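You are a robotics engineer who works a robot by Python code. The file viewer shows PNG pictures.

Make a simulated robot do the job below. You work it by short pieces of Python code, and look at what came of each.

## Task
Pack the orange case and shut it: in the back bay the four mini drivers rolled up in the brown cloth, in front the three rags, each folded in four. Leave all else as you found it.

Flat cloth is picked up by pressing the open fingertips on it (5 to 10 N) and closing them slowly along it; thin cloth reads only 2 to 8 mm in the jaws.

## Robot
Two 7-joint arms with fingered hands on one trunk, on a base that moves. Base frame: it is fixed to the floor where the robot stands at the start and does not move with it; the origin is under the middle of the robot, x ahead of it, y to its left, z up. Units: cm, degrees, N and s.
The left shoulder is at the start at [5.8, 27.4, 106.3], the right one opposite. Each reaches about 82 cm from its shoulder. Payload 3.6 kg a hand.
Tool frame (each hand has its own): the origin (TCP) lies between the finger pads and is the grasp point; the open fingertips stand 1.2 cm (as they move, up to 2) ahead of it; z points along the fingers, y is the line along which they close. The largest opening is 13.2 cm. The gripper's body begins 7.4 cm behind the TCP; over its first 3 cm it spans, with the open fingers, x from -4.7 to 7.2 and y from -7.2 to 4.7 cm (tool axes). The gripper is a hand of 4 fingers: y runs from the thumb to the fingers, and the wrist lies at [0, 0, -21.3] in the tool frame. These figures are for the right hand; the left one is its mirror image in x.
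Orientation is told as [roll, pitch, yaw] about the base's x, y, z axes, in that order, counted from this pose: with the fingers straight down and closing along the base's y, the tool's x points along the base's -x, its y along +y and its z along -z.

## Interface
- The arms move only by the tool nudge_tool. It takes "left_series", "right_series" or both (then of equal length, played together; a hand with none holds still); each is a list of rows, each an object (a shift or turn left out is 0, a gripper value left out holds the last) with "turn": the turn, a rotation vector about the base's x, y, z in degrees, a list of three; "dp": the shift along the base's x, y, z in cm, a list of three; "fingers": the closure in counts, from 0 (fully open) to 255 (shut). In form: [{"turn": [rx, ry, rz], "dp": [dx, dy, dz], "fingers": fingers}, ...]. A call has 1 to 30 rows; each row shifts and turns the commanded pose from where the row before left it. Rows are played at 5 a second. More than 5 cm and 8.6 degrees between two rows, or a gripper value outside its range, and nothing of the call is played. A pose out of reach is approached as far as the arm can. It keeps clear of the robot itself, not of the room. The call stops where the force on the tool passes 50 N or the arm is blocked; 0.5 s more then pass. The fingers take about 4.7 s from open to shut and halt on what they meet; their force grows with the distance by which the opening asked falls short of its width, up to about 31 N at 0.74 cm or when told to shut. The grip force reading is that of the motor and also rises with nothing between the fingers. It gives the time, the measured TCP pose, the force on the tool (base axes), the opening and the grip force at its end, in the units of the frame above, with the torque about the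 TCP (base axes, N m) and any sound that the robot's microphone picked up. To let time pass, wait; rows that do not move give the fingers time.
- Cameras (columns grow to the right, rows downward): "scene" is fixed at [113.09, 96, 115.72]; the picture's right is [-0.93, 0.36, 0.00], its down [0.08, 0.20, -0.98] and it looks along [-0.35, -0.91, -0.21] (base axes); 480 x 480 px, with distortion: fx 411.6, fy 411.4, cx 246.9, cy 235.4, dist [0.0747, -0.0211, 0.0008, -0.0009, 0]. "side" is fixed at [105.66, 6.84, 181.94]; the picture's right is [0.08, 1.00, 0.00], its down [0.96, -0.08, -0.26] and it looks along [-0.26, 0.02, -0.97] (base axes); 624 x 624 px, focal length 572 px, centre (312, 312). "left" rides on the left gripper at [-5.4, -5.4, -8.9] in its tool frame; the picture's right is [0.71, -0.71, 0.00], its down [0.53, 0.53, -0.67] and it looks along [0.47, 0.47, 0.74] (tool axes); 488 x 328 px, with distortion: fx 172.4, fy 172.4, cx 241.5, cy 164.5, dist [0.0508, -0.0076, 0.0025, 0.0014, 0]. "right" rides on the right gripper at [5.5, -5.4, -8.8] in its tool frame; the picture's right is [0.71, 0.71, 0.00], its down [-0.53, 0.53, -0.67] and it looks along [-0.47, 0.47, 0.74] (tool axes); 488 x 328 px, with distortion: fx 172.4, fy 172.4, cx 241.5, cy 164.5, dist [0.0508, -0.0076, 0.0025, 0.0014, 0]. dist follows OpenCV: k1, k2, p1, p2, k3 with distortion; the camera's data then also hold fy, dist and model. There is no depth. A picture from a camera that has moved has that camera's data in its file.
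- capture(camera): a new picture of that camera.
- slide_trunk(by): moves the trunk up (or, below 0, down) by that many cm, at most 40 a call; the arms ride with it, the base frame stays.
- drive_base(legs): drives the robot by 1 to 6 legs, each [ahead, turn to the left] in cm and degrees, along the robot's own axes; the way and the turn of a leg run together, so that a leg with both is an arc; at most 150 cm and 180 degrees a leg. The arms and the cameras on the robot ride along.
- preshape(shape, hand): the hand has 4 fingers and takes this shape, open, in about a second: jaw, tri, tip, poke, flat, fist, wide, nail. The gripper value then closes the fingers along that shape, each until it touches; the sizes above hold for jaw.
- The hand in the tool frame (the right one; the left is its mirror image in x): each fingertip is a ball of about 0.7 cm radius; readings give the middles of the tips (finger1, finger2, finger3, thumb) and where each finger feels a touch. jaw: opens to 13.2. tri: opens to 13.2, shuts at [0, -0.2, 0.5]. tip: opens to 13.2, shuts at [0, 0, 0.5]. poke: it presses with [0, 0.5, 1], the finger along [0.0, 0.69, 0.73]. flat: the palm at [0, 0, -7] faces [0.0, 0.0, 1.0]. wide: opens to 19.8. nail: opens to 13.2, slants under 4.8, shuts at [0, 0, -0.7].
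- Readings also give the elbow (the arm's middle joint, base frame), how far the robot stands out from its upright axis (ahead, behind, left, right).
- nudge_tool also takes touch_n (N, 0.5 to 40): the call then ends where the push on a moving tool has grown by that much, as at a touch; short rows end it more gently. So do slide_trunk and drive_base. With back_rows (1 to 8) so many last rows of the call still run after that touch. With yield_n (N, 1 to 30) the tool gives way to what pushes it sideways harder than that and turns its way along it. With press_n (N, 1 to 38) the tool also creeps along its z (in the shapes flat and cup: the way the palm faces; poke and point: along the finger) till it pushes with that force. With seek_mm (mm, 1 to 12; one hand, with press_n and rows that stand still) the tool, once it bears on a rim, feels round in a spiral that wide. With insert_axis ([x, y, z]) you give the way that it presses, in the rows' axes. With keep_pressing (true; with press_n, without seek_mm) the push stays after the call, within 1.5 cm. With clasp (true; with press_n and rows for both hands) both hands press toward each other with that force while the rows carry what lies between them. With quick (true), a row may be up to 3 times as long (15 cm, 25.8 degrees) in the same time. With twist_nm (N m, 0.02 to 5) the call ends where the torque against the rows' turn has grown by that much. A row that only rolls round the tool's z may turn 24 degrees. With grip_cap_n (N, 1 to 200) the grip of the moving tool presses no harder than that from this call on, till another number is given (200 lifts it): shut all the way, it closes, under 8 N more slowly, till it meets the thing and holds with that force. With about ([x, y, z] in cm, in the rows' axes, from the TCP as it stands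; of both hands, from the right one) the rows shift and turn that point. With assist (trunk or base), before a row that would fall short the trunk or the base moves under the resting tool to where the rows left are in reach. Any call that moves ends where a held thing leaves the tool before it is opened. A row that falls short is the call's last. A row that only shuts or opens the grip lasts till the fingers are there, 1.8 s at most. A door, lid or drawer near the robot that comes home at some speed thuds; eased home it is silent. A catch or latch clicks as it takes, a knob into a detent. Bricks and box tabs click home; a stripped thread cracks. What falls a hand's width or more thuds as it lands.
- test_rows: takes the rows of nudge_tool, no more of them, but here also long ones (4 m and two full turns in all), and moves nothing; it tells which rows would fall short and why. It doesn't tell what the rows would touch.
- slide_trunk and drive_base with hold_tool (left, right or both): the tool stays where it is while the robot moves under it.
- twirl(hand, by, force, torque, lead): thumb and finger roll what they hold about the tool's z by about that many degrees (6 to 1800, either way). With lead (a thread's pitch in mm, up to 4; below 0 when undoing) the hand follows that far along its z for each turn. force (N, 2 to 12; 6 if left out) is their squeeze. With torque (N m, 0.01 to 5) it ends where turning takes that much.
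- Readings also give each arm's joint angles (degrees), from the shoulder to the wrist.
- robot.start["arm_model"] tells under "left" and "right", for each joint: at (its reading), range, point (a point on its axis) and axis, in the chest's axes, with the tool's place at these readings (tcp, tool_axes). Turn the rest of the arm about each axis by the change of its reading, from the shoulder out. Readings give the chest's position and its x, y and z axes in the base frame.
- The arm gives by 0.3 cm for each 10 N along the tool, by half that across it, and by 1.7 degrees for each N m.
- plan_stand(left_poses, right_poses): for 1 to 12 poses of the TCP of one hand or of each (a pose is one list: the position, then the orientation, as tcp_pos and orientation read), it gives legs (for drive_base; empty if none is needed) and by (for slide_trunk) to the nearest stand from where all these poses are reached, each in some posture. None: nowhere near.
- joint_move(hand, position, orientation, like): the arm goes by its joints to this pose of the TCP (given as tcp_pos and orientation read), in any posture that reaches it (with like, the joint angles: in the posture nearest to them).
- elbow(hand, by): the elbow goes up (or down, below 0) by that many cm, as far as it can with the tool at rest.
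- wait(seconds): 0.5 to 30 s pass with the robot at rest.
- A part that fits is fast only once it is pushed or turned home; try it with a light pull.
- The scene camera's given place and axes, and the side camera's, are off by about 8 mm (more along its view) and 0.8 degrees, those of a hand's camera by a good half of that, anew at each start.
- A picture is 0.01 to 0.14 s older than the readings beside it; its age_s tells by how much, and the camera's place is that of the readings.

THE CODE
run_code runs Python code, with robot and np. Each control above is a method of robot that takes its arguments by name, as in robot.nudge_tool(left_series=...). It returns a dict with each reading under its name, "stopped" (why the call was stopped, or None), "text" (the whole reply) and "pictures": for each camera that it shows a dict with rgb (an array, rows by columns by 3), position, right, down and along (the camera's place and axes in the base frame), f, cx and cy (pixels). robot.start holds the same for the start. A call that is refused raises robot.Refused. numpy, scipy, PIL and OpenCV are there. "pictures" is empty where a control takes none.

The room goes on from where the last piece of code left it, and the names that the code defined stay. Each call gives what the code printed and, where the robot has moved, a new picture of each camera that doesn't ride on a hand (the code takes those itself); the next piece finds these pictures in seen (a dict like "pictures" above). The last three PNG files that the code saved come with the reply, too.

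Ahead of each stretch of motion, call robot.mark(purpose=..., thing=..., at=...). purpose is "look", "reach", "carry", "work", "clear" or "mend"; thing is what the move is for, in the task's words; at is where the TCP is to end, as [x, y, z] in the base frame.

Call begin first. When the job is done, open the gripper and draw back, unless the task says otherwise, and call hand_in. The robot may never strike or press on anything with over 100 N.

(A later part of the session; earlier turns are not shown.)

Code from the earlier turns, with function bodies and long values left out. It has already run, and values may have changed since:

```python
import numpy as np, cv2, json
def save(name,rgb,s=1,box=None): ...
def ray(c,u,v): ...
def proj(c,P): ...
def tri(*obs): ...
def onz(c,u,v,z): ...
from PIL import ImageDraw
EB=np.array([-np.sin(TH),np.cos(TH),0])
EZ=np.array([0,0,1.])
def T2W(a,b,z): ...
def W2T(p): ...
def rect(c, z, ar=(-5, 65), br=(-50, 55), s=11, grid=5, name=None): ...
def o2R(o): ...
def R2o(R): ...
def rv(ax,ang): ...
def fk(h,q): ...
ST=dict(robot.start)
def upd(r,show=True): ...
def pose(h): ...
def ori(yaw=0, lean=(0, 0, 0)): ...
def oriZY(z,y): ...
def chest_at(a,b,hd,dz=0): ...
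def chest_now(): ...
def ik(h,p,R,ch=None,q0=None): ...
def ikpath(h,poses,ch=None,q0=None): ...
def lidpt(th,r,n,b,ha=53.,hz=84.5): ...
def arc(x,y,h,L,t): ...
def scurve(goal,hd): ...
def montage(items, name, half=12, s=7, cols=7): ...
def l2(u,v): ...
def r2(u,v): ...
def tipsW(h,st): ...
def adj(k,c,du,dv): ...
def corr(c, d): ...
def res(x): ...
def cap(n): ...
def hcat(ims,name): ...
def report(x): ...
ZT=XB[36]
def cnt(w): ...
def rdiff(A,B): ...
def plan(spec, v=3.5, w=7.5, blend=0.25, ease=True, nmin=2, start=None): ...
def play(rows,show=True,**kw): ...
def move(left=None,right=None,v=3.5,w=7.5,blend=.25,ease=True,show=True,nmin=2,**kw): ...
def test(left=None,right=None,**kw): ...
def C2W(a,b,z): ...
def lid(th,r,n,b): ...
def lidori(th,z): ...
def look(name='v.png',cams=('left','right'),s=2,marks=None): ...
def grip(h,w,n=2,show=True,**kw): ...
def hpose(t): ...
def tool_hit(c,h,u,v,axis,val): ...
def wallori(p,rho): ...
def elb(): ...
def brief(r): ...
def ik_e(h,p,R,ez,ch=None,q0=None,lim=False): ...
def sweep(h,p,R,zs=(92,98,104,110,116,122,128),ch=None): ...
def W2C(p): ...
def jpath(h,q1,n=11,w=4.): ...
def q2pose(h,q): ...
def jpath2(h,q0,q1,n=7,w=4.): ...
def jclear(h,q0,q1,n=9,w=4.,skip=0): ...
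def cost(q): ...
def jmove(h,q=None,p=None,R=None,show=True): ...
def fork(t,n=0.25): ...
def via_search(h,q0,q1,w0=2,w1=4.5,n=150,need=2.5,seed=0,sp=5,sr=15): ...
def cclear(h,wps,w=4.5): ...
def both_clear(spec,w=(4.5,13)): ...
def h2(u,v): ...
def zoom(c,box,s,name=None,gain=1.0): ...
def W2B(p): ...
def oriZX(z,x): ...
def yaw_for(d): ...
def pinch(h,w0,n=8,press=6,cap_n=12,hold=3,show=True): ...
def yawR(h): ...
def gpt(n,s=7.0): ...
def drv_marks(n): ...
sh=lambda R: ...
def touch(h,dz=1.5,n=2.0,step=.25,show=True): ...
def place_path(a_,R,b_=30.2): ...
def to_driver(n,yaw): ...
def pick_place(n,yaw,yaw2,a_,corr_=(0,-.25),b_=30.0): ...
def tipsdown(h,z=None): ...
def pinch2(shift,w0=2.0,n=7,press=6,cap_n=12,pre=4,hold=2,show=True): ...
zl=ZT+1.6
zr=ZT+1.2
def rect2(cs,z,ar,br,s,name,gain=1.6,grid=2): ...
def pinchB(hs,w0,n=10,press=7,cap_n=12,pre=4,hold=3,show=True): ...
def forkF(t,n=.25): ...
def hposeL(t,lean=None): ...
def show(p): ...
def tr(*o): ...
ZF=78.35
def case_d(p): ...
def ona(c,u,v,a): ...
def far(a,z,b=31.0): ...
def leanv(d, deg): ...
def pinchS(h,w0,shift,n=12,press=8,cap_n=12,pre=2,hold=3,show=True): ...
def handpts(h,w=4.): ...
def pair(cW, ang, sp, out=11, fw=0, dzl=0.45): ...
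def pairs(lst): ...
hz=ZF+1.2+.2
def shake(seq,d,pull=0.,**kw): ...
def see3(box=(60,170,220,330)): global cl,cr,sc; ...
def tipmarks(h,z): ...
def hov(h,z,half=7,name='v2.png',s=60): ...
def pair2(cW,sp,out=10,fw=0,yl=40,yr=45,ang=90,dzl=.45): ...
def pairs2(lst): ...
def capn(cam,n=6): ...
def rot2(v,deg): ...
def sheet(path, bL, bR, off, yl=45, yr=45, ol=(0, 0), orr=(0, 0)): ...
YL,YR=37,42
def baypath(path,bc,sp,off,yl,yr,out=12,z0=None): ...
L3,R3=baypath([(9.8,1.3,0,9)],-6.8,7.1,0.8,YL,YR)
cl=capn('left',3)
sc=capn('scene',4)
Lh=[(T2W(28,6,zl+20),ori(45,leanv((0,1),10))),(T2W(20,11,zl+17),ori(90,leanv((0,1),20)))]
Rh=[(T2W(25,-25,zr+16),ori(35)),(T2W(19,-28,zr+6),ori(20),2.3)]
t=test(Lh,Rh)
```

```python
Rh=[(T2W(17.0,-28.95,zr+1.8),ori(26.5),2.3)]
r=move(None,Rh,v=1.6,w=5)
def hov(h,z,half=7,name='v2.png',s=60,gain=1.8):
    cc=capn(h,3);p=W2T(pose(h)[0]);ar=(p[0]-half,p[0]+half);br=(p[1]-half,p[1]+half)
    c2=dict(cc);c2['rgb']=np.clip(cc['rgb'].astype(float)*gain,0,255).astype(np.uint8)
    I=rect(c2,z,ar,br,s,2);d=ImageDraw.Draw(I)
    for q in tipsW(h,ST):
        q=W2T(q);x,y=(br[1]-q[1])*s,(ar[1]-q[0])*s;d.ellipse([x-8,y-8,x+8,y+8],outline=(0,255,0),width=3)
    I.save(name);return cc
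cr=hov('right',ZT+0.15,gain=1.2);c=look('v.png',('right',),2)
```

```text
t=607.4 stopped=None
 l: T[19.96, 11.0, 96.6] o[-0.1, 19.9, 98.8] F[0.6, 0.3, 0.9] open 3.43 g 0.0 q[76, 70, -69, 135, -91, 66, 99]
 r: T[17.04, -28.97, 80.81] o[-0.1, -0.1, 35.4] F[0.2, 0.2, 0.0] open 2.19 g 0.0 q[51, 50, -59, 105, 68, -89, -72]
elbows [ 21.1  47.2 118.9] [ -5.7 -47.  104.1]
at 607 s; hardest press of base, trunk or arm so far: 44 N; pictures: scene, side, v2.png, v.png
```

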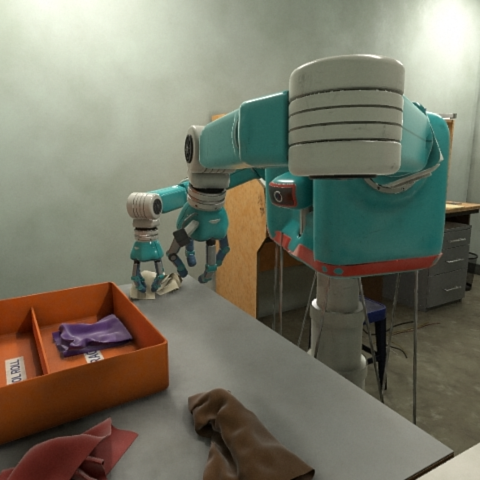

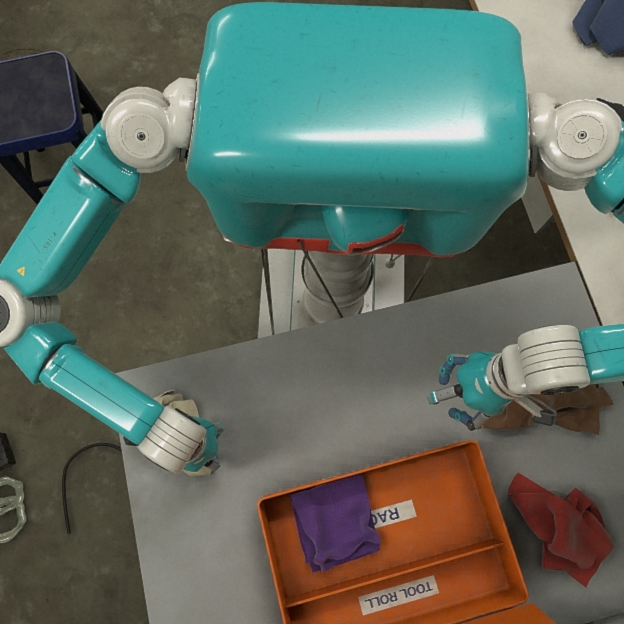

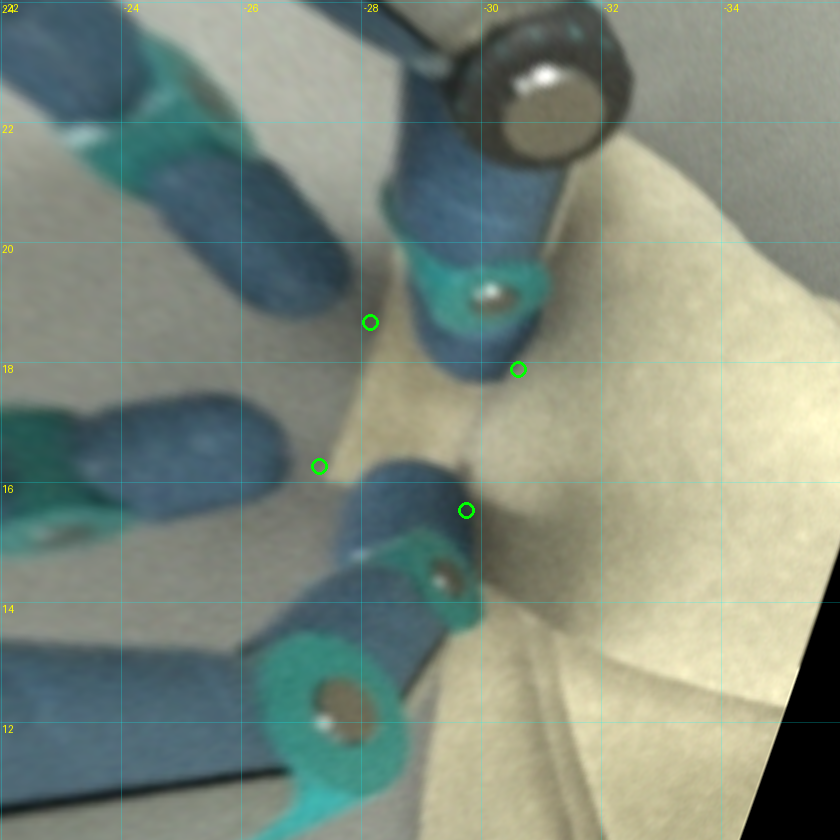

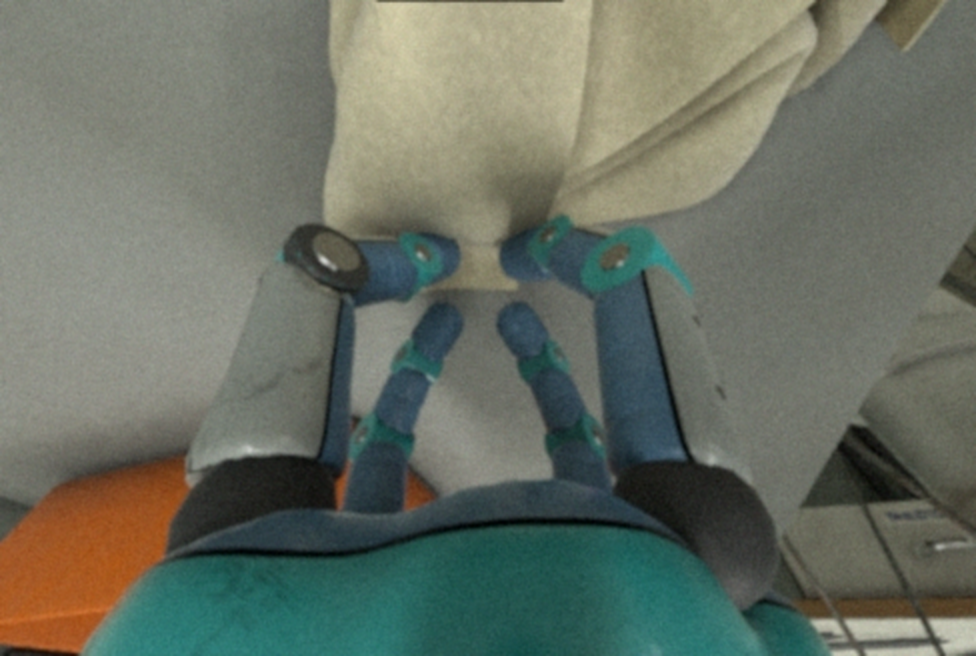

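```python
r=move(None,[(T2W(17.1,-29.25,zr+1.0),ori(26.5),2.6)],v=1,show=False)
r=touch('right',1.5,2,show=False);print(W2T(pose('right')[0]).round(2),r['stopped'])
r=pinchS('right',2.6,(0.1,-0.25),n=9)
c=look('v.png',('right',),2)
```

```text
[ 17.18 -29.19  79.09] stopped in row 6 (right hand): the force on the tool changed by as much as was asked; the commanded pose now lies on the row's line, as far along as the tool got
t=613.9 stopped=None
 l: T[19.92, 11.04, 96.62] o[-0.2, 19.9, 98.8] F[0.6, 0.4, 1.0] open 3.43 g 0.0 q[76, 70, -69, 135, -91, 66, 99]
 r: T[17.24, -29.32, 78.72] o[-0.2, -0.2, 35.5] F[-1.1, 0.8, 7.8] open 1.43 g 12.4 q[50, 49, -60, 102, 66, -86, -74]
  left_mean force: [0.63, 0.25, 1.02]
  right_mean force: [-1.02, 0.77, 7.89]
elbows [ 21.1  47.2 118.9] [ -5.9 -46.7 103.2]
at 614 s; hardest press of base, trunk or arm so far: 44 N; pictures: scene, side, v.png
```

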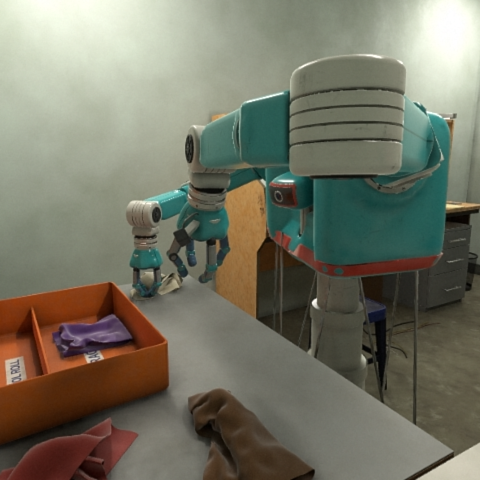

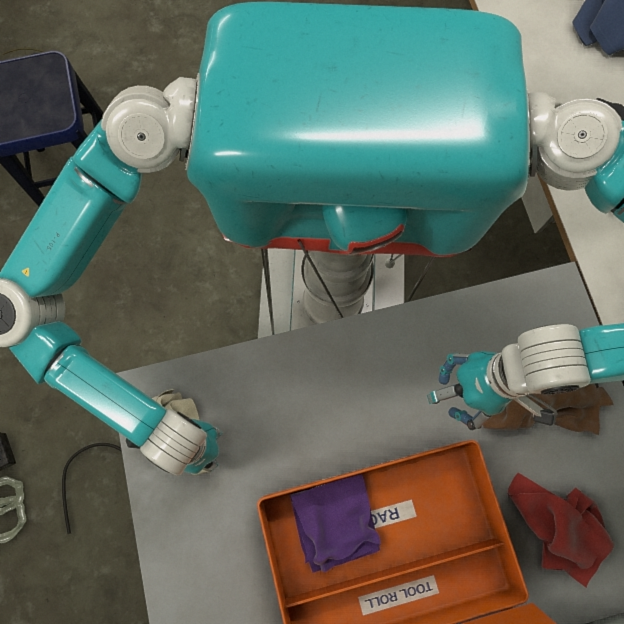

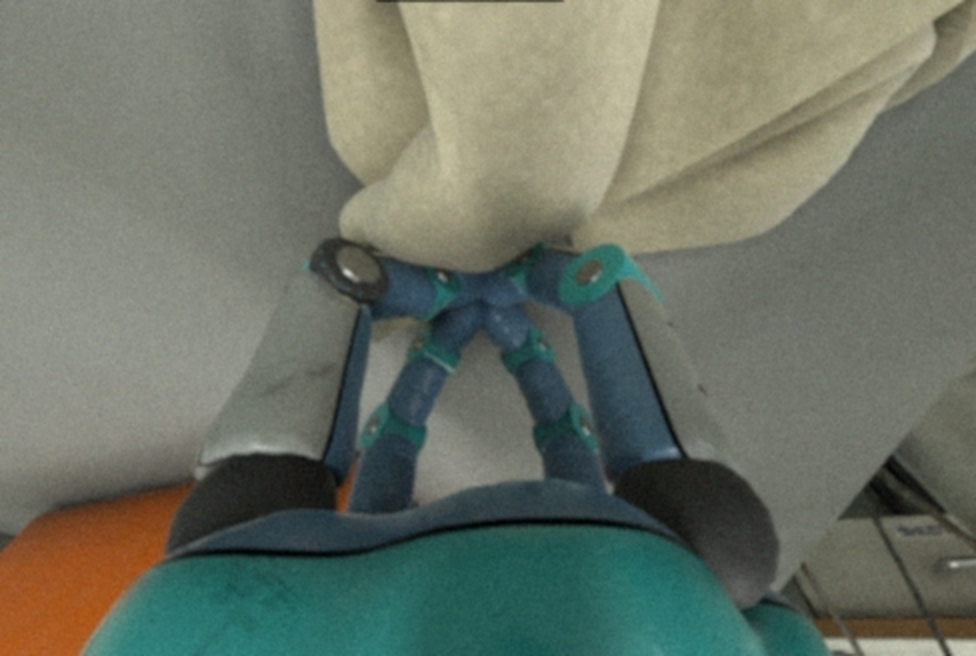

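```python
Rh=[(T2W(17,-28,zr+8),ori(28)),(T2W(16,-20,zr+24),ori(35,leanv((0,-1),6))),(T2W(15,-9,zr+36),ori(45,leanv((0,-1),10)))]
Lh=[(T2W(19,11,zl+16),ori(100,leanv((0,1),25))),(T2W(17,10,zl+15),ori(120,leanv((.2,1),35))),(T2W(16,9,zl+14),ori(135,leanv((.3,1),45)))]
both_clear({'left':Lh,'right':Rh},(3.4,1.4));t=test(Lh,Rh)
ikpath('left',[(p[0],p[1]) for p in Lh]);
```

```text
min hands, caseL, caseR, tableL, tableR [22.2  9.5  8.4 13.1  0.4]
15 rows: every row is in reach
left fingertips at the last pose, as now bent (base frame): [[91.4, 26.6, 92.3], [92.1, 24.3, 94.5], [95.3, 24.5, 93.9], [94.7, 26.8, 91.5]]
right fingertips at the last pose, as now bent (base frame): [[94.8, 7.2, 114.4], [94.7, 8.3, 114.5], [95.6, 8.4, 114.5], [95.9, 7.4, 114.3]]
l [19.  11.  95.5] err 0.0 0.0 [ 71  72 -69 138 -96  60 109] elbow [ 20.  49. 118.]
l [17.  10.  94.5] err 0.0 0.0 [ 64  74 -67 138 -92  49 122] elbow [ 19.  51. 116.]
l [16.   9.  93.5] err 0.0 0.0 [ 57  74 -67 135 -85  39 125] elbow [ 18.  52. 113.]
at 614 s; hardest press of base, trunk or arm so far: 44 N; pictures: scene, side
```

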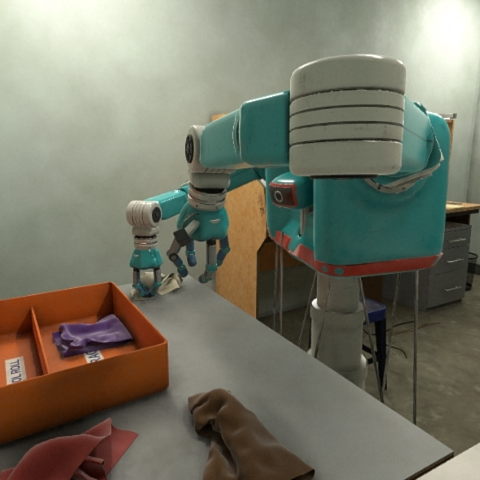

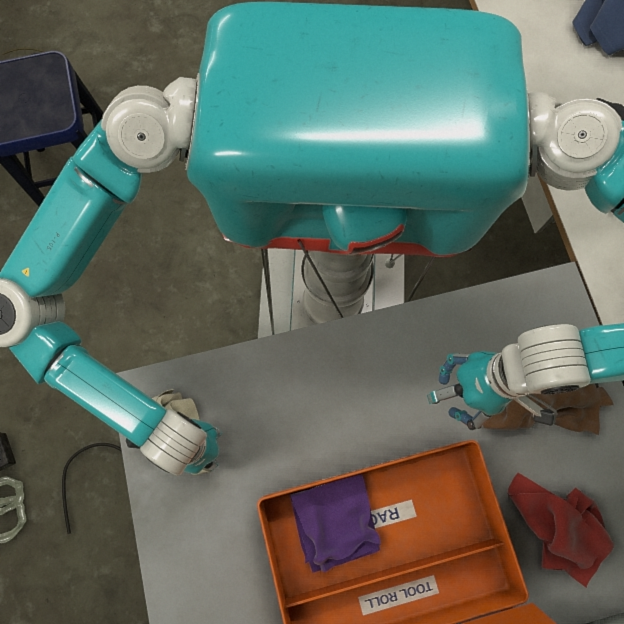

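```python
Lh=[(T2W(17,10,zl+16),ori(100,leanv((.2,1),25))),(T2W(13,8,zl+15),ori(115,leanv((.5,1),35))),(T2W(9.5,6.5,zl+13),ori(122,leanv((.6,1),45)))]
both_clear({'left':Lh,'right':Rh},(3.4,1.4));t=test(Lh,Rh)
ikpath('left',[(p[0],p[1]) for p in Lh]);
if 'every row is in reach' in t['text']:
    robot.mark(purpose='carry',thing='beige rag',at=Rh[-1][0].tolist())
    r=move(Lh,Rh,v=3,w=7)
    c=look('v.png',('left','right'),2)
    sc=capn('scene',3);zoom(sc,(120,150,280,350),5.5,'sc.png',1.15)
```

```text
min hands, caseL, caseR, tableL, tableR [20.2 10.2  8.4 12.   0.4]
15 rows: every row is in reach
left fingertips at the last pose, as now bent (base frame): [[85.6, 23.6, 91.3], [85.8, 21.1, 93.5], [88.9, 20.6, 92.8], [88.9, 23.0, 90.5]]
right fingertips at the last pose, as now bent (base frame): [[94.8, 7.2, 114.4], [94.7, 8.3, 114.5], [95.6, 8.4, 114.5], [95.9, 7.4, 114.3]]
l [17.  10.  95.5] err 0.0 0.0 [ 72  69 -69 137 -91  60 110] elbow [ 21.  48. 117.]
l [13.   8.  94.5] err 0.0 0.0 [ 66  67 -69 137 -86  52 121] elbow [ 21.  48. 114.]
l [ 9.5  6.5 92.5] err 0.0 0.0 [ 59  65 -70 138 -87  44 124] elbow [ 20.  48. 111.]
t=617.8 stopped=None
 l: T[9.54, 6.4, 92.44] o[41.6, 18.7, 138.4] F[0.6, 0.1, 1.0] open 3.43 g 0.0 q[59, 65, -70, 138, -87, 44, 124]
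 r: T[14.96, -9.09, 114.66] o[7.5, -6.7, 53.5] F[-0.2, 0.2, -0.4] open 1.15 g 11.9 q[99, 40, -53, 104, 113, -99, -60]
elbows [ 20.3  48.  110.9] [  4.8 -37.8 125.5]
at 622 s; hardest press of base, trunk or arm so far: 44 N; pictures: scene, side, v.png, sc.png
```

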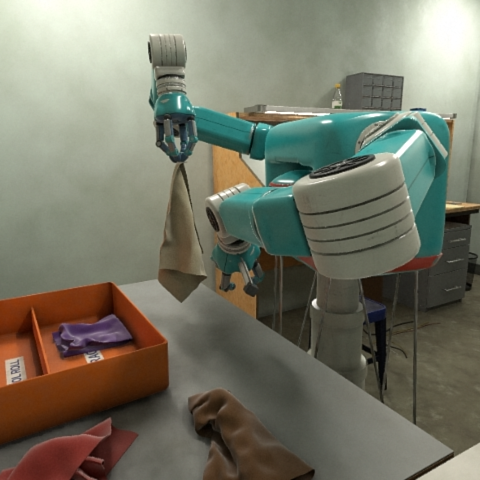

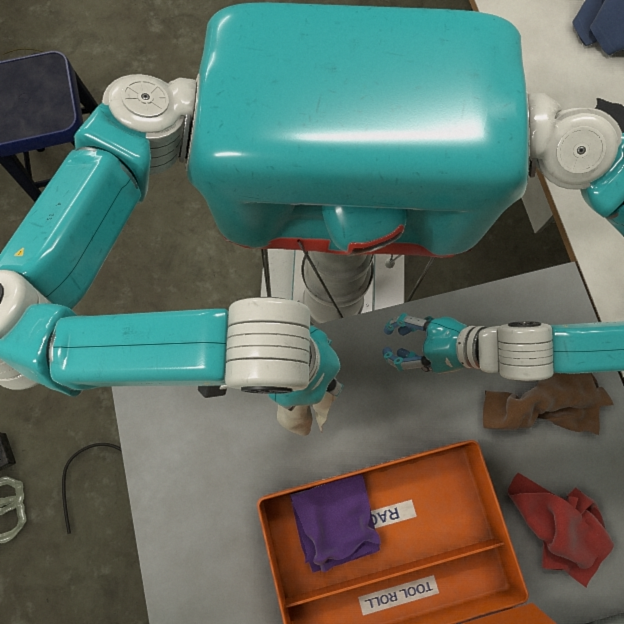

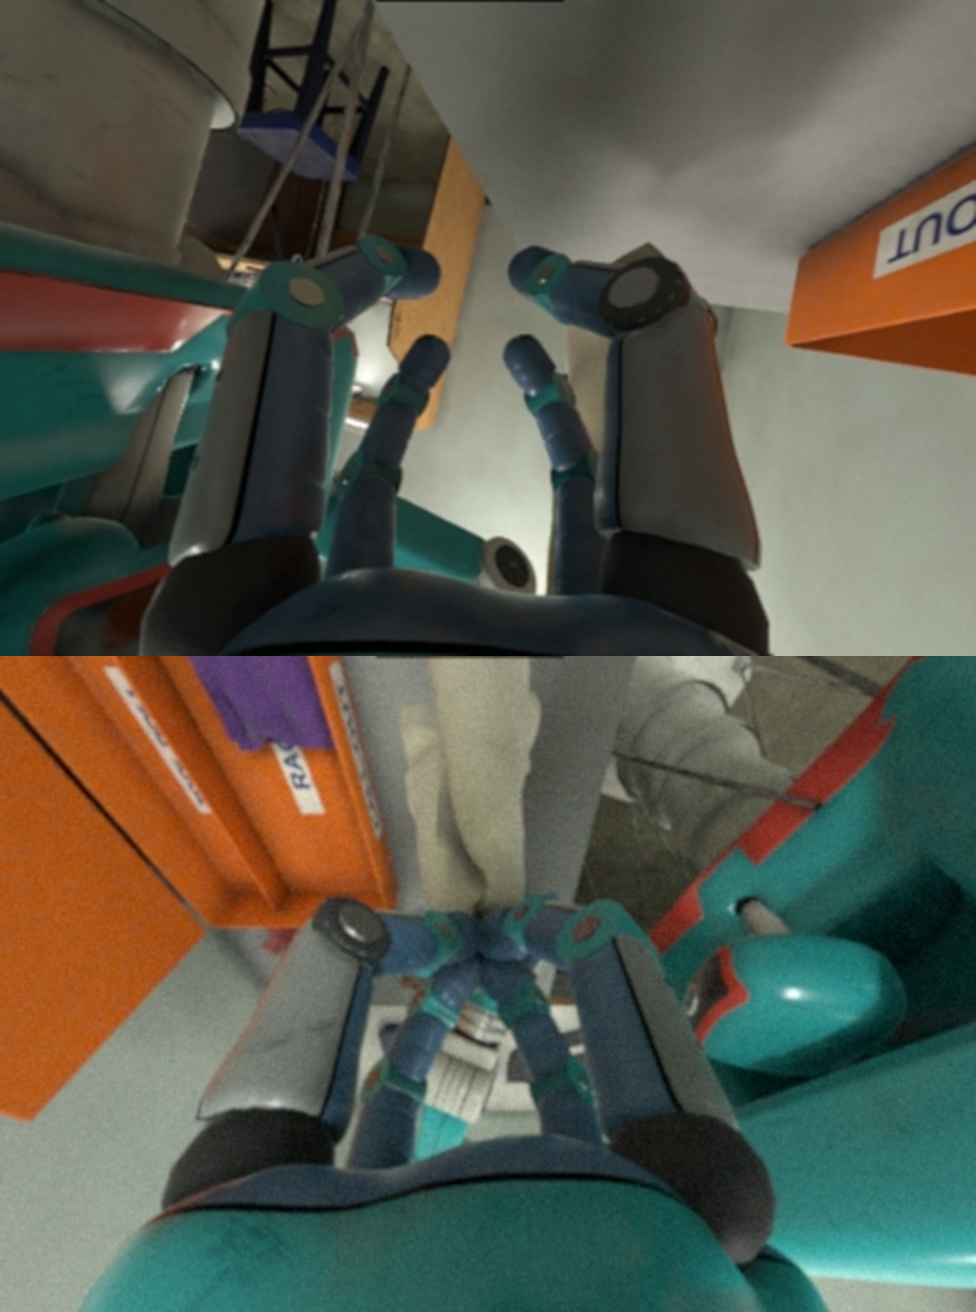

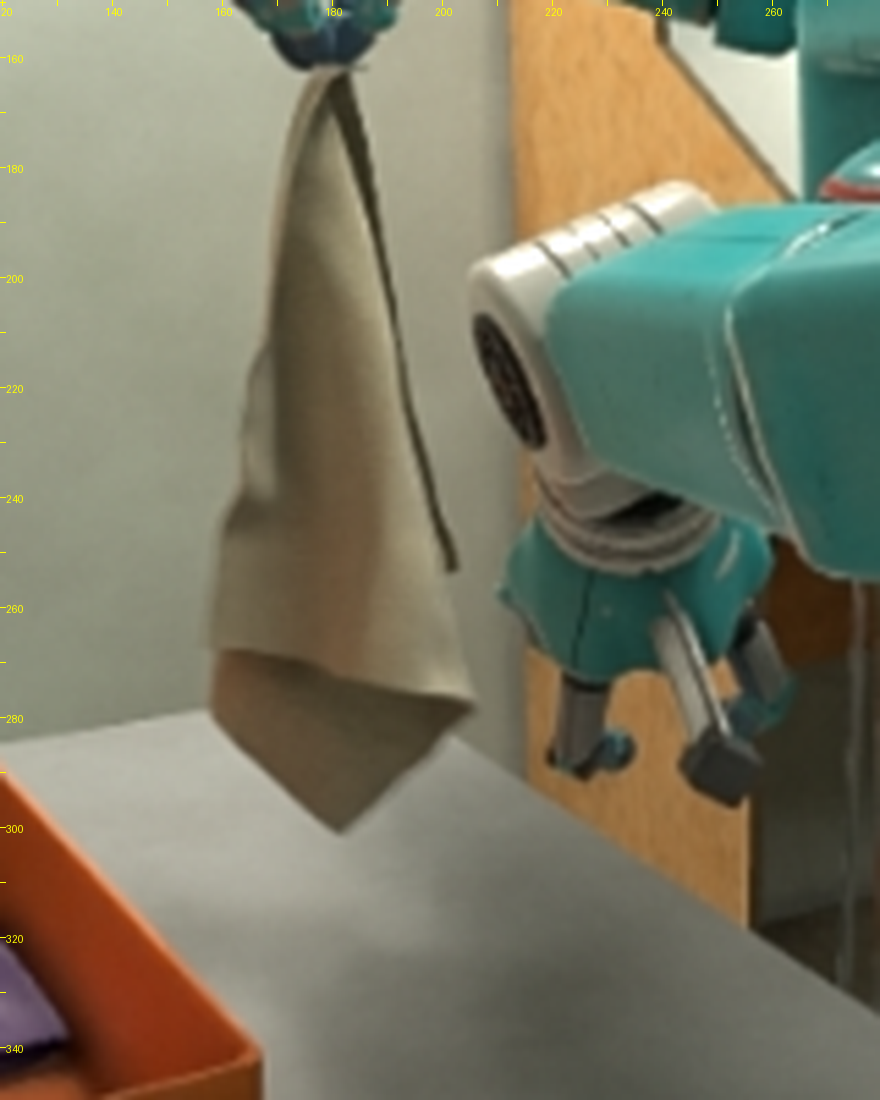

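```python
s=capn('side',4);cr=capn('right',4);cl=capn('left',4)
zoom(s,(265,370,355,445),11,'s.png',1.1)
zoom(cr,(180,0,290,130),8,'v.png',1.3)
o,d=ray(sc,158,267)
for bb in (-2,-4,-6,-8,-10):
    t=(bb-W2T(o)[1])/(d@EB);p=o+t*d
    print(W2T(p).round(1),'right',proj(cr,p)[0].round(0),'side',proj(s,p)[0].round(0),'left',proj(cl,p)[0].round(0),'dist %.1f'%np.linalg.norm(p-pose('right')[0]+.8*EZ))
print(W2T(tr((sc,181,301),(cl,325,121))).round(1))
```

```text
[22.7 -2.  93.5] right [195.  89.] side [369. 436.] left [414. 219.] dist 22.9
[22.1 -4.  92.9] right [197.  75.] side [355. 435.] left [393. 208.] dist 22.7
[21.4 -6.  92.3] right [199.  60.] side [341. 434.] left [377. 199.] dist 22.7
[20.8 -8.  91.7] right [201.  43.] side [327. 434.] left [364. 192.] dist 22.9
[ 20.2 -10.   91.1] right [203.  25.] side [313. 433.] left [354. 186.] dist 23.4
[15.3 -9.8 82.4]
at 623 s; hardest press of base, trunk or arm so far: 44 N; pictures: s.png, v.png
```

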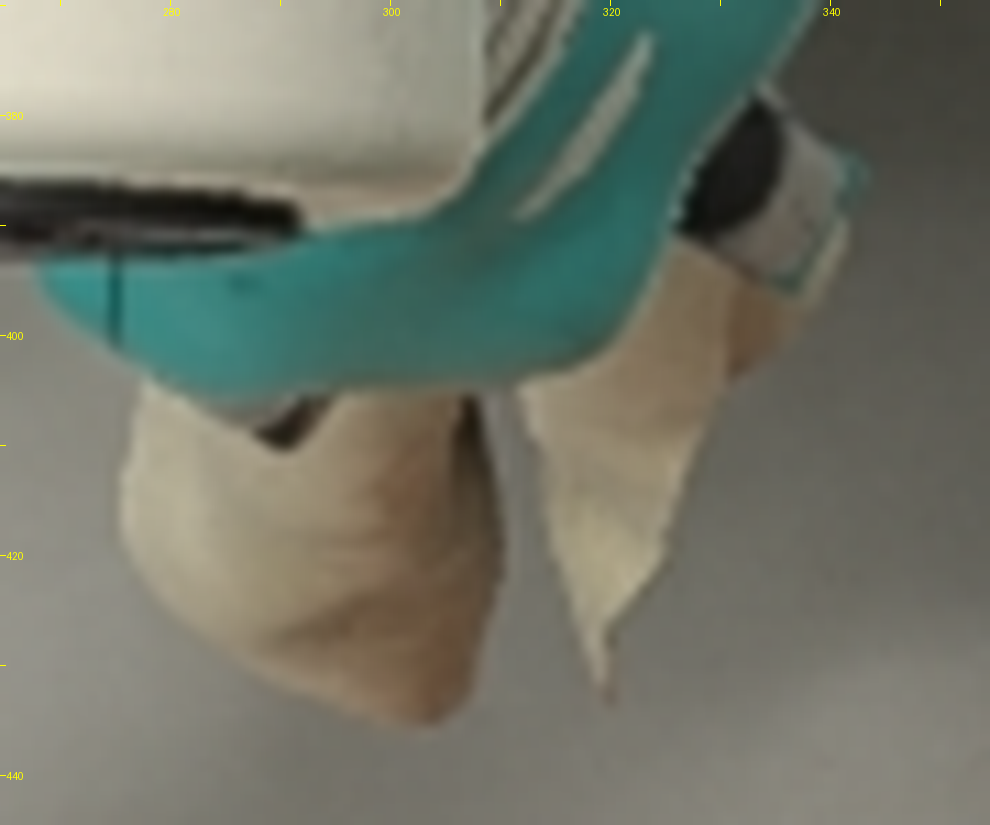

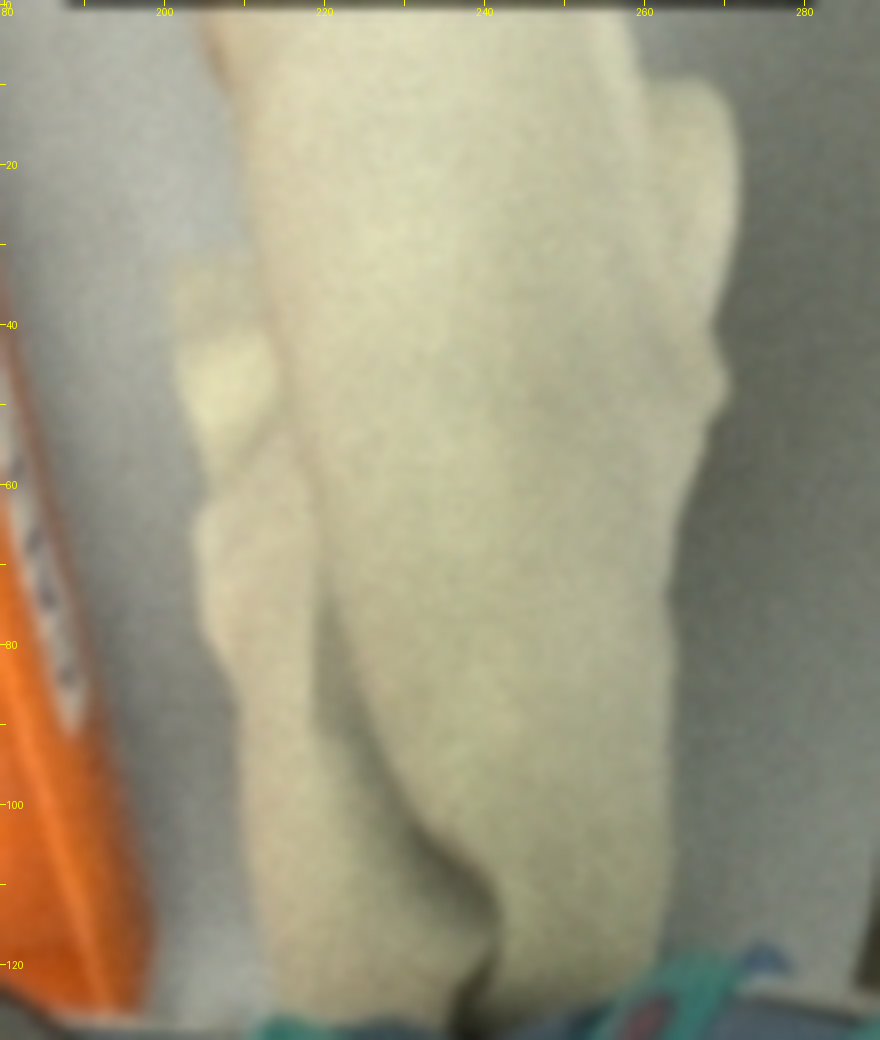

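```python
print([(j['range']) for j in robot.start['arm_model']['right']['joints']] if 'joints' in robot.start['arm_model']['right'] else robot.start['arm_model']['right'].keys())
print(W2T(tr((sc,202,253),(cr,271,47))).round(1),W2T(tr((sc,205,277),(cr,268,10))).round(1))
pr=W2T(pose('right')[0]);Ao=np.array([20.5-pr[0],-9.05-pr[1]])
Rp=np.array([15.,-9.,116.]);rotd=72;An=Rp[:2]+rot2(Ao,rotd);print(An)
dv=-rot2([1,0],rotd-8)
Rh=[(T2W(*Rp),ori(45+rotd,leanv((0,-1),6)))]
Lh=[(T2W(*(An-5*dv),95.8),ori(45+rotd-8,leanv(-dv,66)),4.0)]
both_clear({'left':Lh,'right':Rh},(4,1.2));t=test(Lh,Rh)
L2=[(T2W(*(An+1.2*dv),95.0),Lh[0][1])]
ikpath('left',[(p[0],p[1]) for p in Lh+L2]);ikpath('right',[(p[0],p[1]) for p in Rh]);
```

```text
dict_keys(['at', 'range', 'point', 'axis', 'slides', 'tcp', 'tool_axes'])
[10.5 -8.1 93.4] [  9.9 -10.4  86.9]
[16.67322027 -3.71914294]
min hands, caseL, caseR, tableL, tableR [17.7  4.5 29.3 11.9 35.5]
12 rows: every row is in reach
left fingertips at the last pose, as now bent (base frame): [[96.0, 19.0, 94.0], [95.6, 17.7, 97.1], [98.8, 16.8, 97.1], [99.2, 17.9, 94.0]]
right fingertips at the last pose, as now bent (base frame): [[95.7, 7.3, 115.6], [94.7, 7.6, 115.7], [94.9, 8.4, 115.8], [95.9, 8.4, 115.7]]
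l [18.9  0.8 95.8] err 0.0 0.0 [ 44  53 -49 114 -64  48  79] elbow [ 19.  46. 103.]
l [16.1 -4.8 95. ] err 0.0 0.0 [ 49  45 -55 114 -74  42  88] elbow [ 20.  41. 102.]
r [ 15.  -9. 116.] err 0.0 0.0 [  98   34  -47  101  109 -109 -130] elbow [  6. -36. 124.]
at 623 s; hardest press of base, trunk or arm so far: 44 N; pictures: scene, side
```

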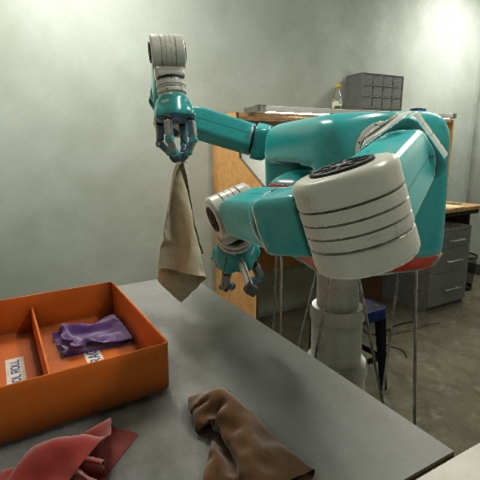

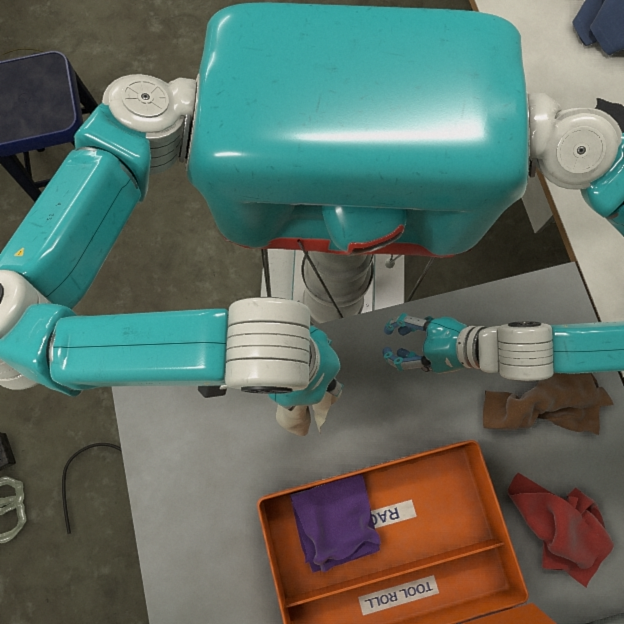

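```python
print(robot.start['arm_model']['right']['range'],robot.start['arm_model']['left']['range'])
robot.mark(purpose='reach',thing='beige rag',at=L2[0][0].tolist())
r=move(Lh,Rh,v=2.5,w=6.5)
s=capn('side',3);cl=capn('left',3);sc=capn('scene',3)
zoom(cl,(160,40,320,255),5,'v.png',1.5)
zoom(s,(290,350,420,460),8,'s.png',1.2)
```

```text
[[-66.0, 170.0], [-23.0, 147.0], [-147.0, 147.0], [2.0, 144.0], [-164.0, 164.0], [-115.0, 115.0], [-172.0, 172.0]] [[-66.0, 170.0], [-23.0, 147.0], [-147.0, 147.0], [2.0, 144.0], [-164.0, 164.0], [-115.0, 115.0], [-172.0, 172.0]]
t=626.1 stopped=None
 l: T[18.93, 0.88, 95.79] o[57.8, 40.2, 140.8] F[0.6, 0.2, 0.7] open 3.93 g 0.0 q[48, 55, -54, 114, -59, 44, 76]
 r: T[15.08, -9.06, 116.0] o[-3.1, -5.7, 126.4] F[0.0, 0.6, -0.1] open 1.15 g 11.4 q[103, 39, -54, 101, 113, -102, -133]
elbows [ 19.3  46.2 104.6] [  4.9 -36.6 127.3]
at 628 s; hardest press of base, trunk or arm so far: 44 N; pictures: scene, side, v.png, s.png
```

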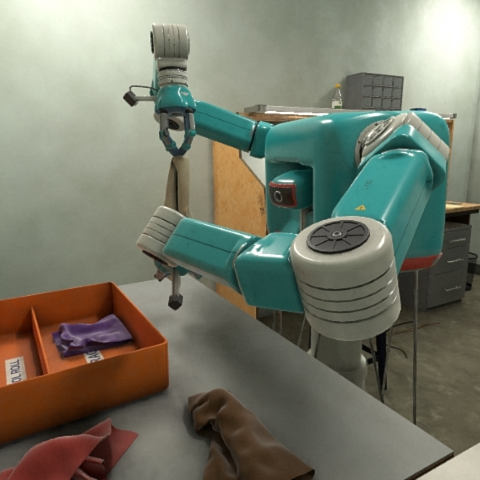

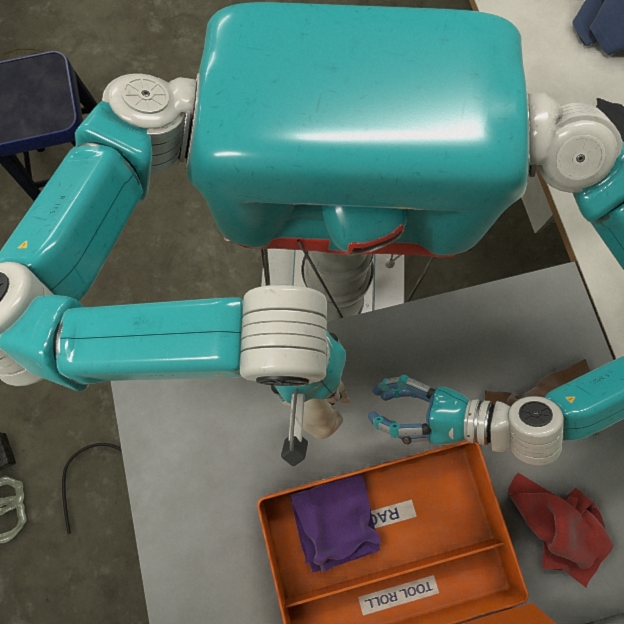

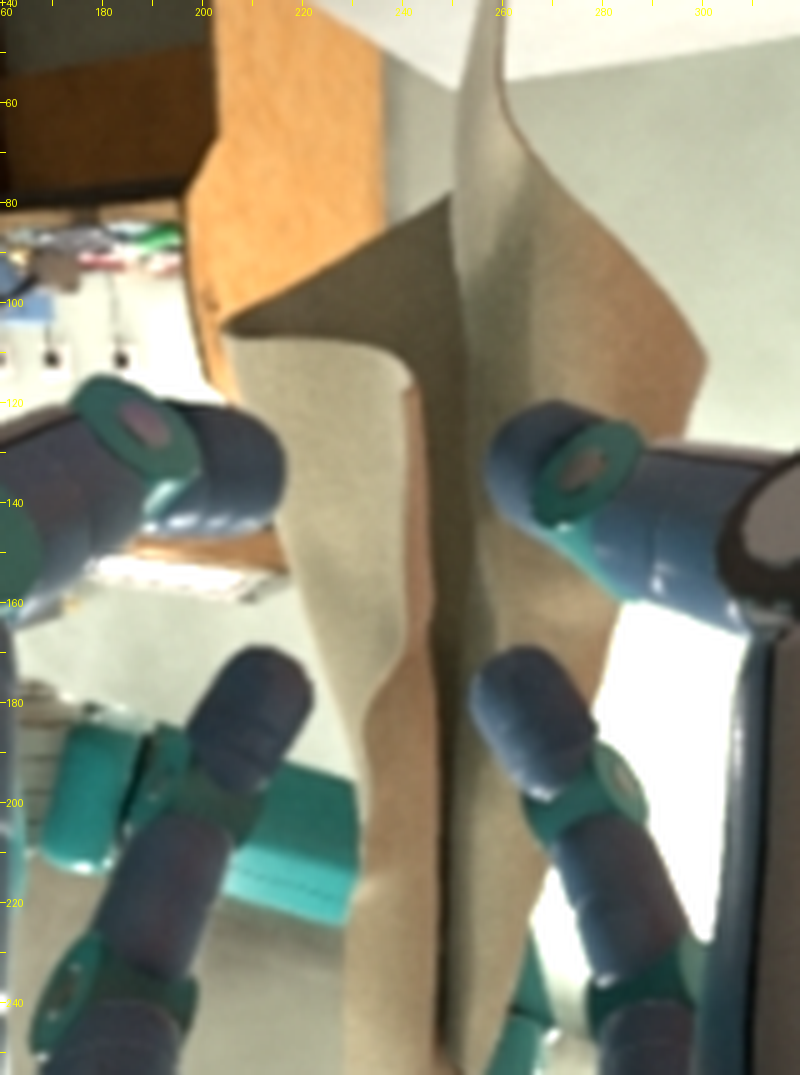

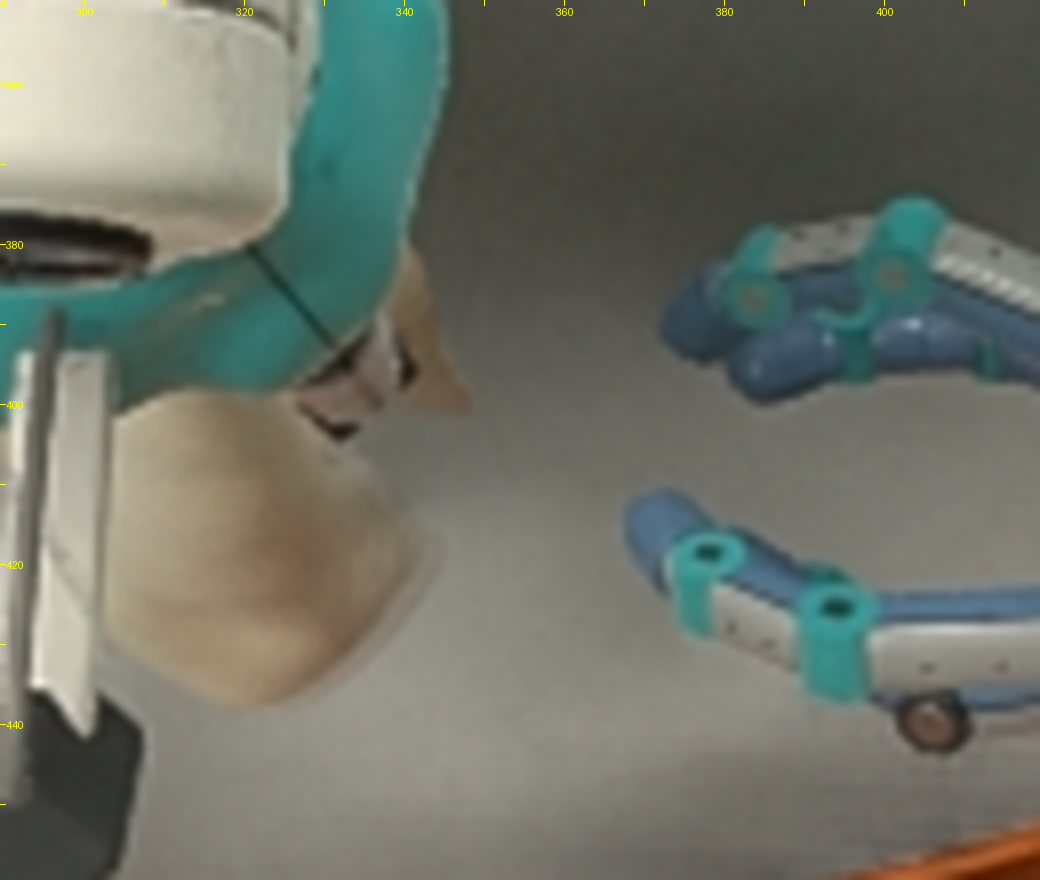

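```python
for nm,o in [('tip',((s,349,401),(cl,240,118))),('bend',((s,338,401),(cl,243,114))),('edge',((s,345,394),(cl,240,165))),('edge2',((s,341,381),(cl,231,190))),('lobe',((s,342,418),(cl,251,90)))]:
    p=tr(*o);print(nm,W2T(p).round(1),[(proj(c_,p)[0]-[u,v]).round(1) for c_,u,v in o],'d %.1f'%np.linalg.norm(p-pose('right')[0]+.8*EZ))
print([(W2T(q).round(1),proj(s,q)[0].round(0),proj(cl,q)[0].round(0)) for q in tipsW('left',ST)])
```

```text
tip [16.8 -3.6 93.1] [array([ 0.1, -0.5]), array([ 0.7, -0.1])] d 22.9
bend [16.4 -5.2 92.8] [array([ 0.1, -0.6]), array([ 0.9, -0.1])] d 22.8
edge [16.3 -4.4 97.8] [array([-0.1,  0.4]), array([-0.6,  0.1])] d 18.1
edge2 [ 14.8  -4.8 101.2] [array([-0.3,  0.9]), array([-1.2,  0.2])] d 14.7
lobe [18.2 -4.8 90.7] [array([ 0.8, -5.5]), array([ 9.8, -1.1])] d 25.1
[(array([17.4,  1.9, 93.9]), array([385., 395.]), array([209., 135.])), (array([16.8,  0.6, 97.3]), array([378., 390.]), array([216., 178.])), (array([20. , -1. , 97.3]), array([373., 414.]), array([263., 177.])), (array([20.8,  0.2, 93.8]), array([380., 419.]), array([270., 134.]))]
at 628 s; hardest press of base, trunk or arm so far: 44 N; pictures: none, as the robot has not moved
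```

```python
dv=-rot2([1,0],70);RL=ori(115,leanv(-dv,66))
Lh=[(T2W(17.3,-2.0,95.3),RL,3.4),(T2W(16.2,-5.0,95.1),RL,3.4)]
t=test(Lh)
r=move(Lh,None,v=1.3,w=4)
s=capn('side',3);cl=capn('left',3)
zoom(cl,(160,40,320,255),5,'v.png',1.5)
zoom(s,(290,350,420,460),8,'s.png',1.2)
```

```text
4 rows: every row is in reach
left fingertips at the last pose, as now bent (base frame): [[94.0, 12.8, 93.1], [93.7, 11.3, 96.6], [97.3, 10.6, 96.6], [97.7, 12.0, 93.1]]
t=630.3 stopped=None
 l: T[16.17, -5.02, 95.09] o[57.7, 40.3, 146.9] F[0.8, 0.1, 0.8] open 3.31 g 0.1 q[55, 50, -65, 119, -78, 29, 98]
 r: T[15.08, -9.03, 116.0] o[-3.0, -5.7, 126.4] F[0.0, 0.4, -0.1] open 1.15 g 12.3 q[103, 39, -54, 101, 113, -102, -133]
elbows [ 21.6  42.1 105.3] [  5.  -36.6 127.3]
at 631 s; hardest press of base, trunk or arm so far: 44 N; pictures: scene, side, v.png, s.png
```

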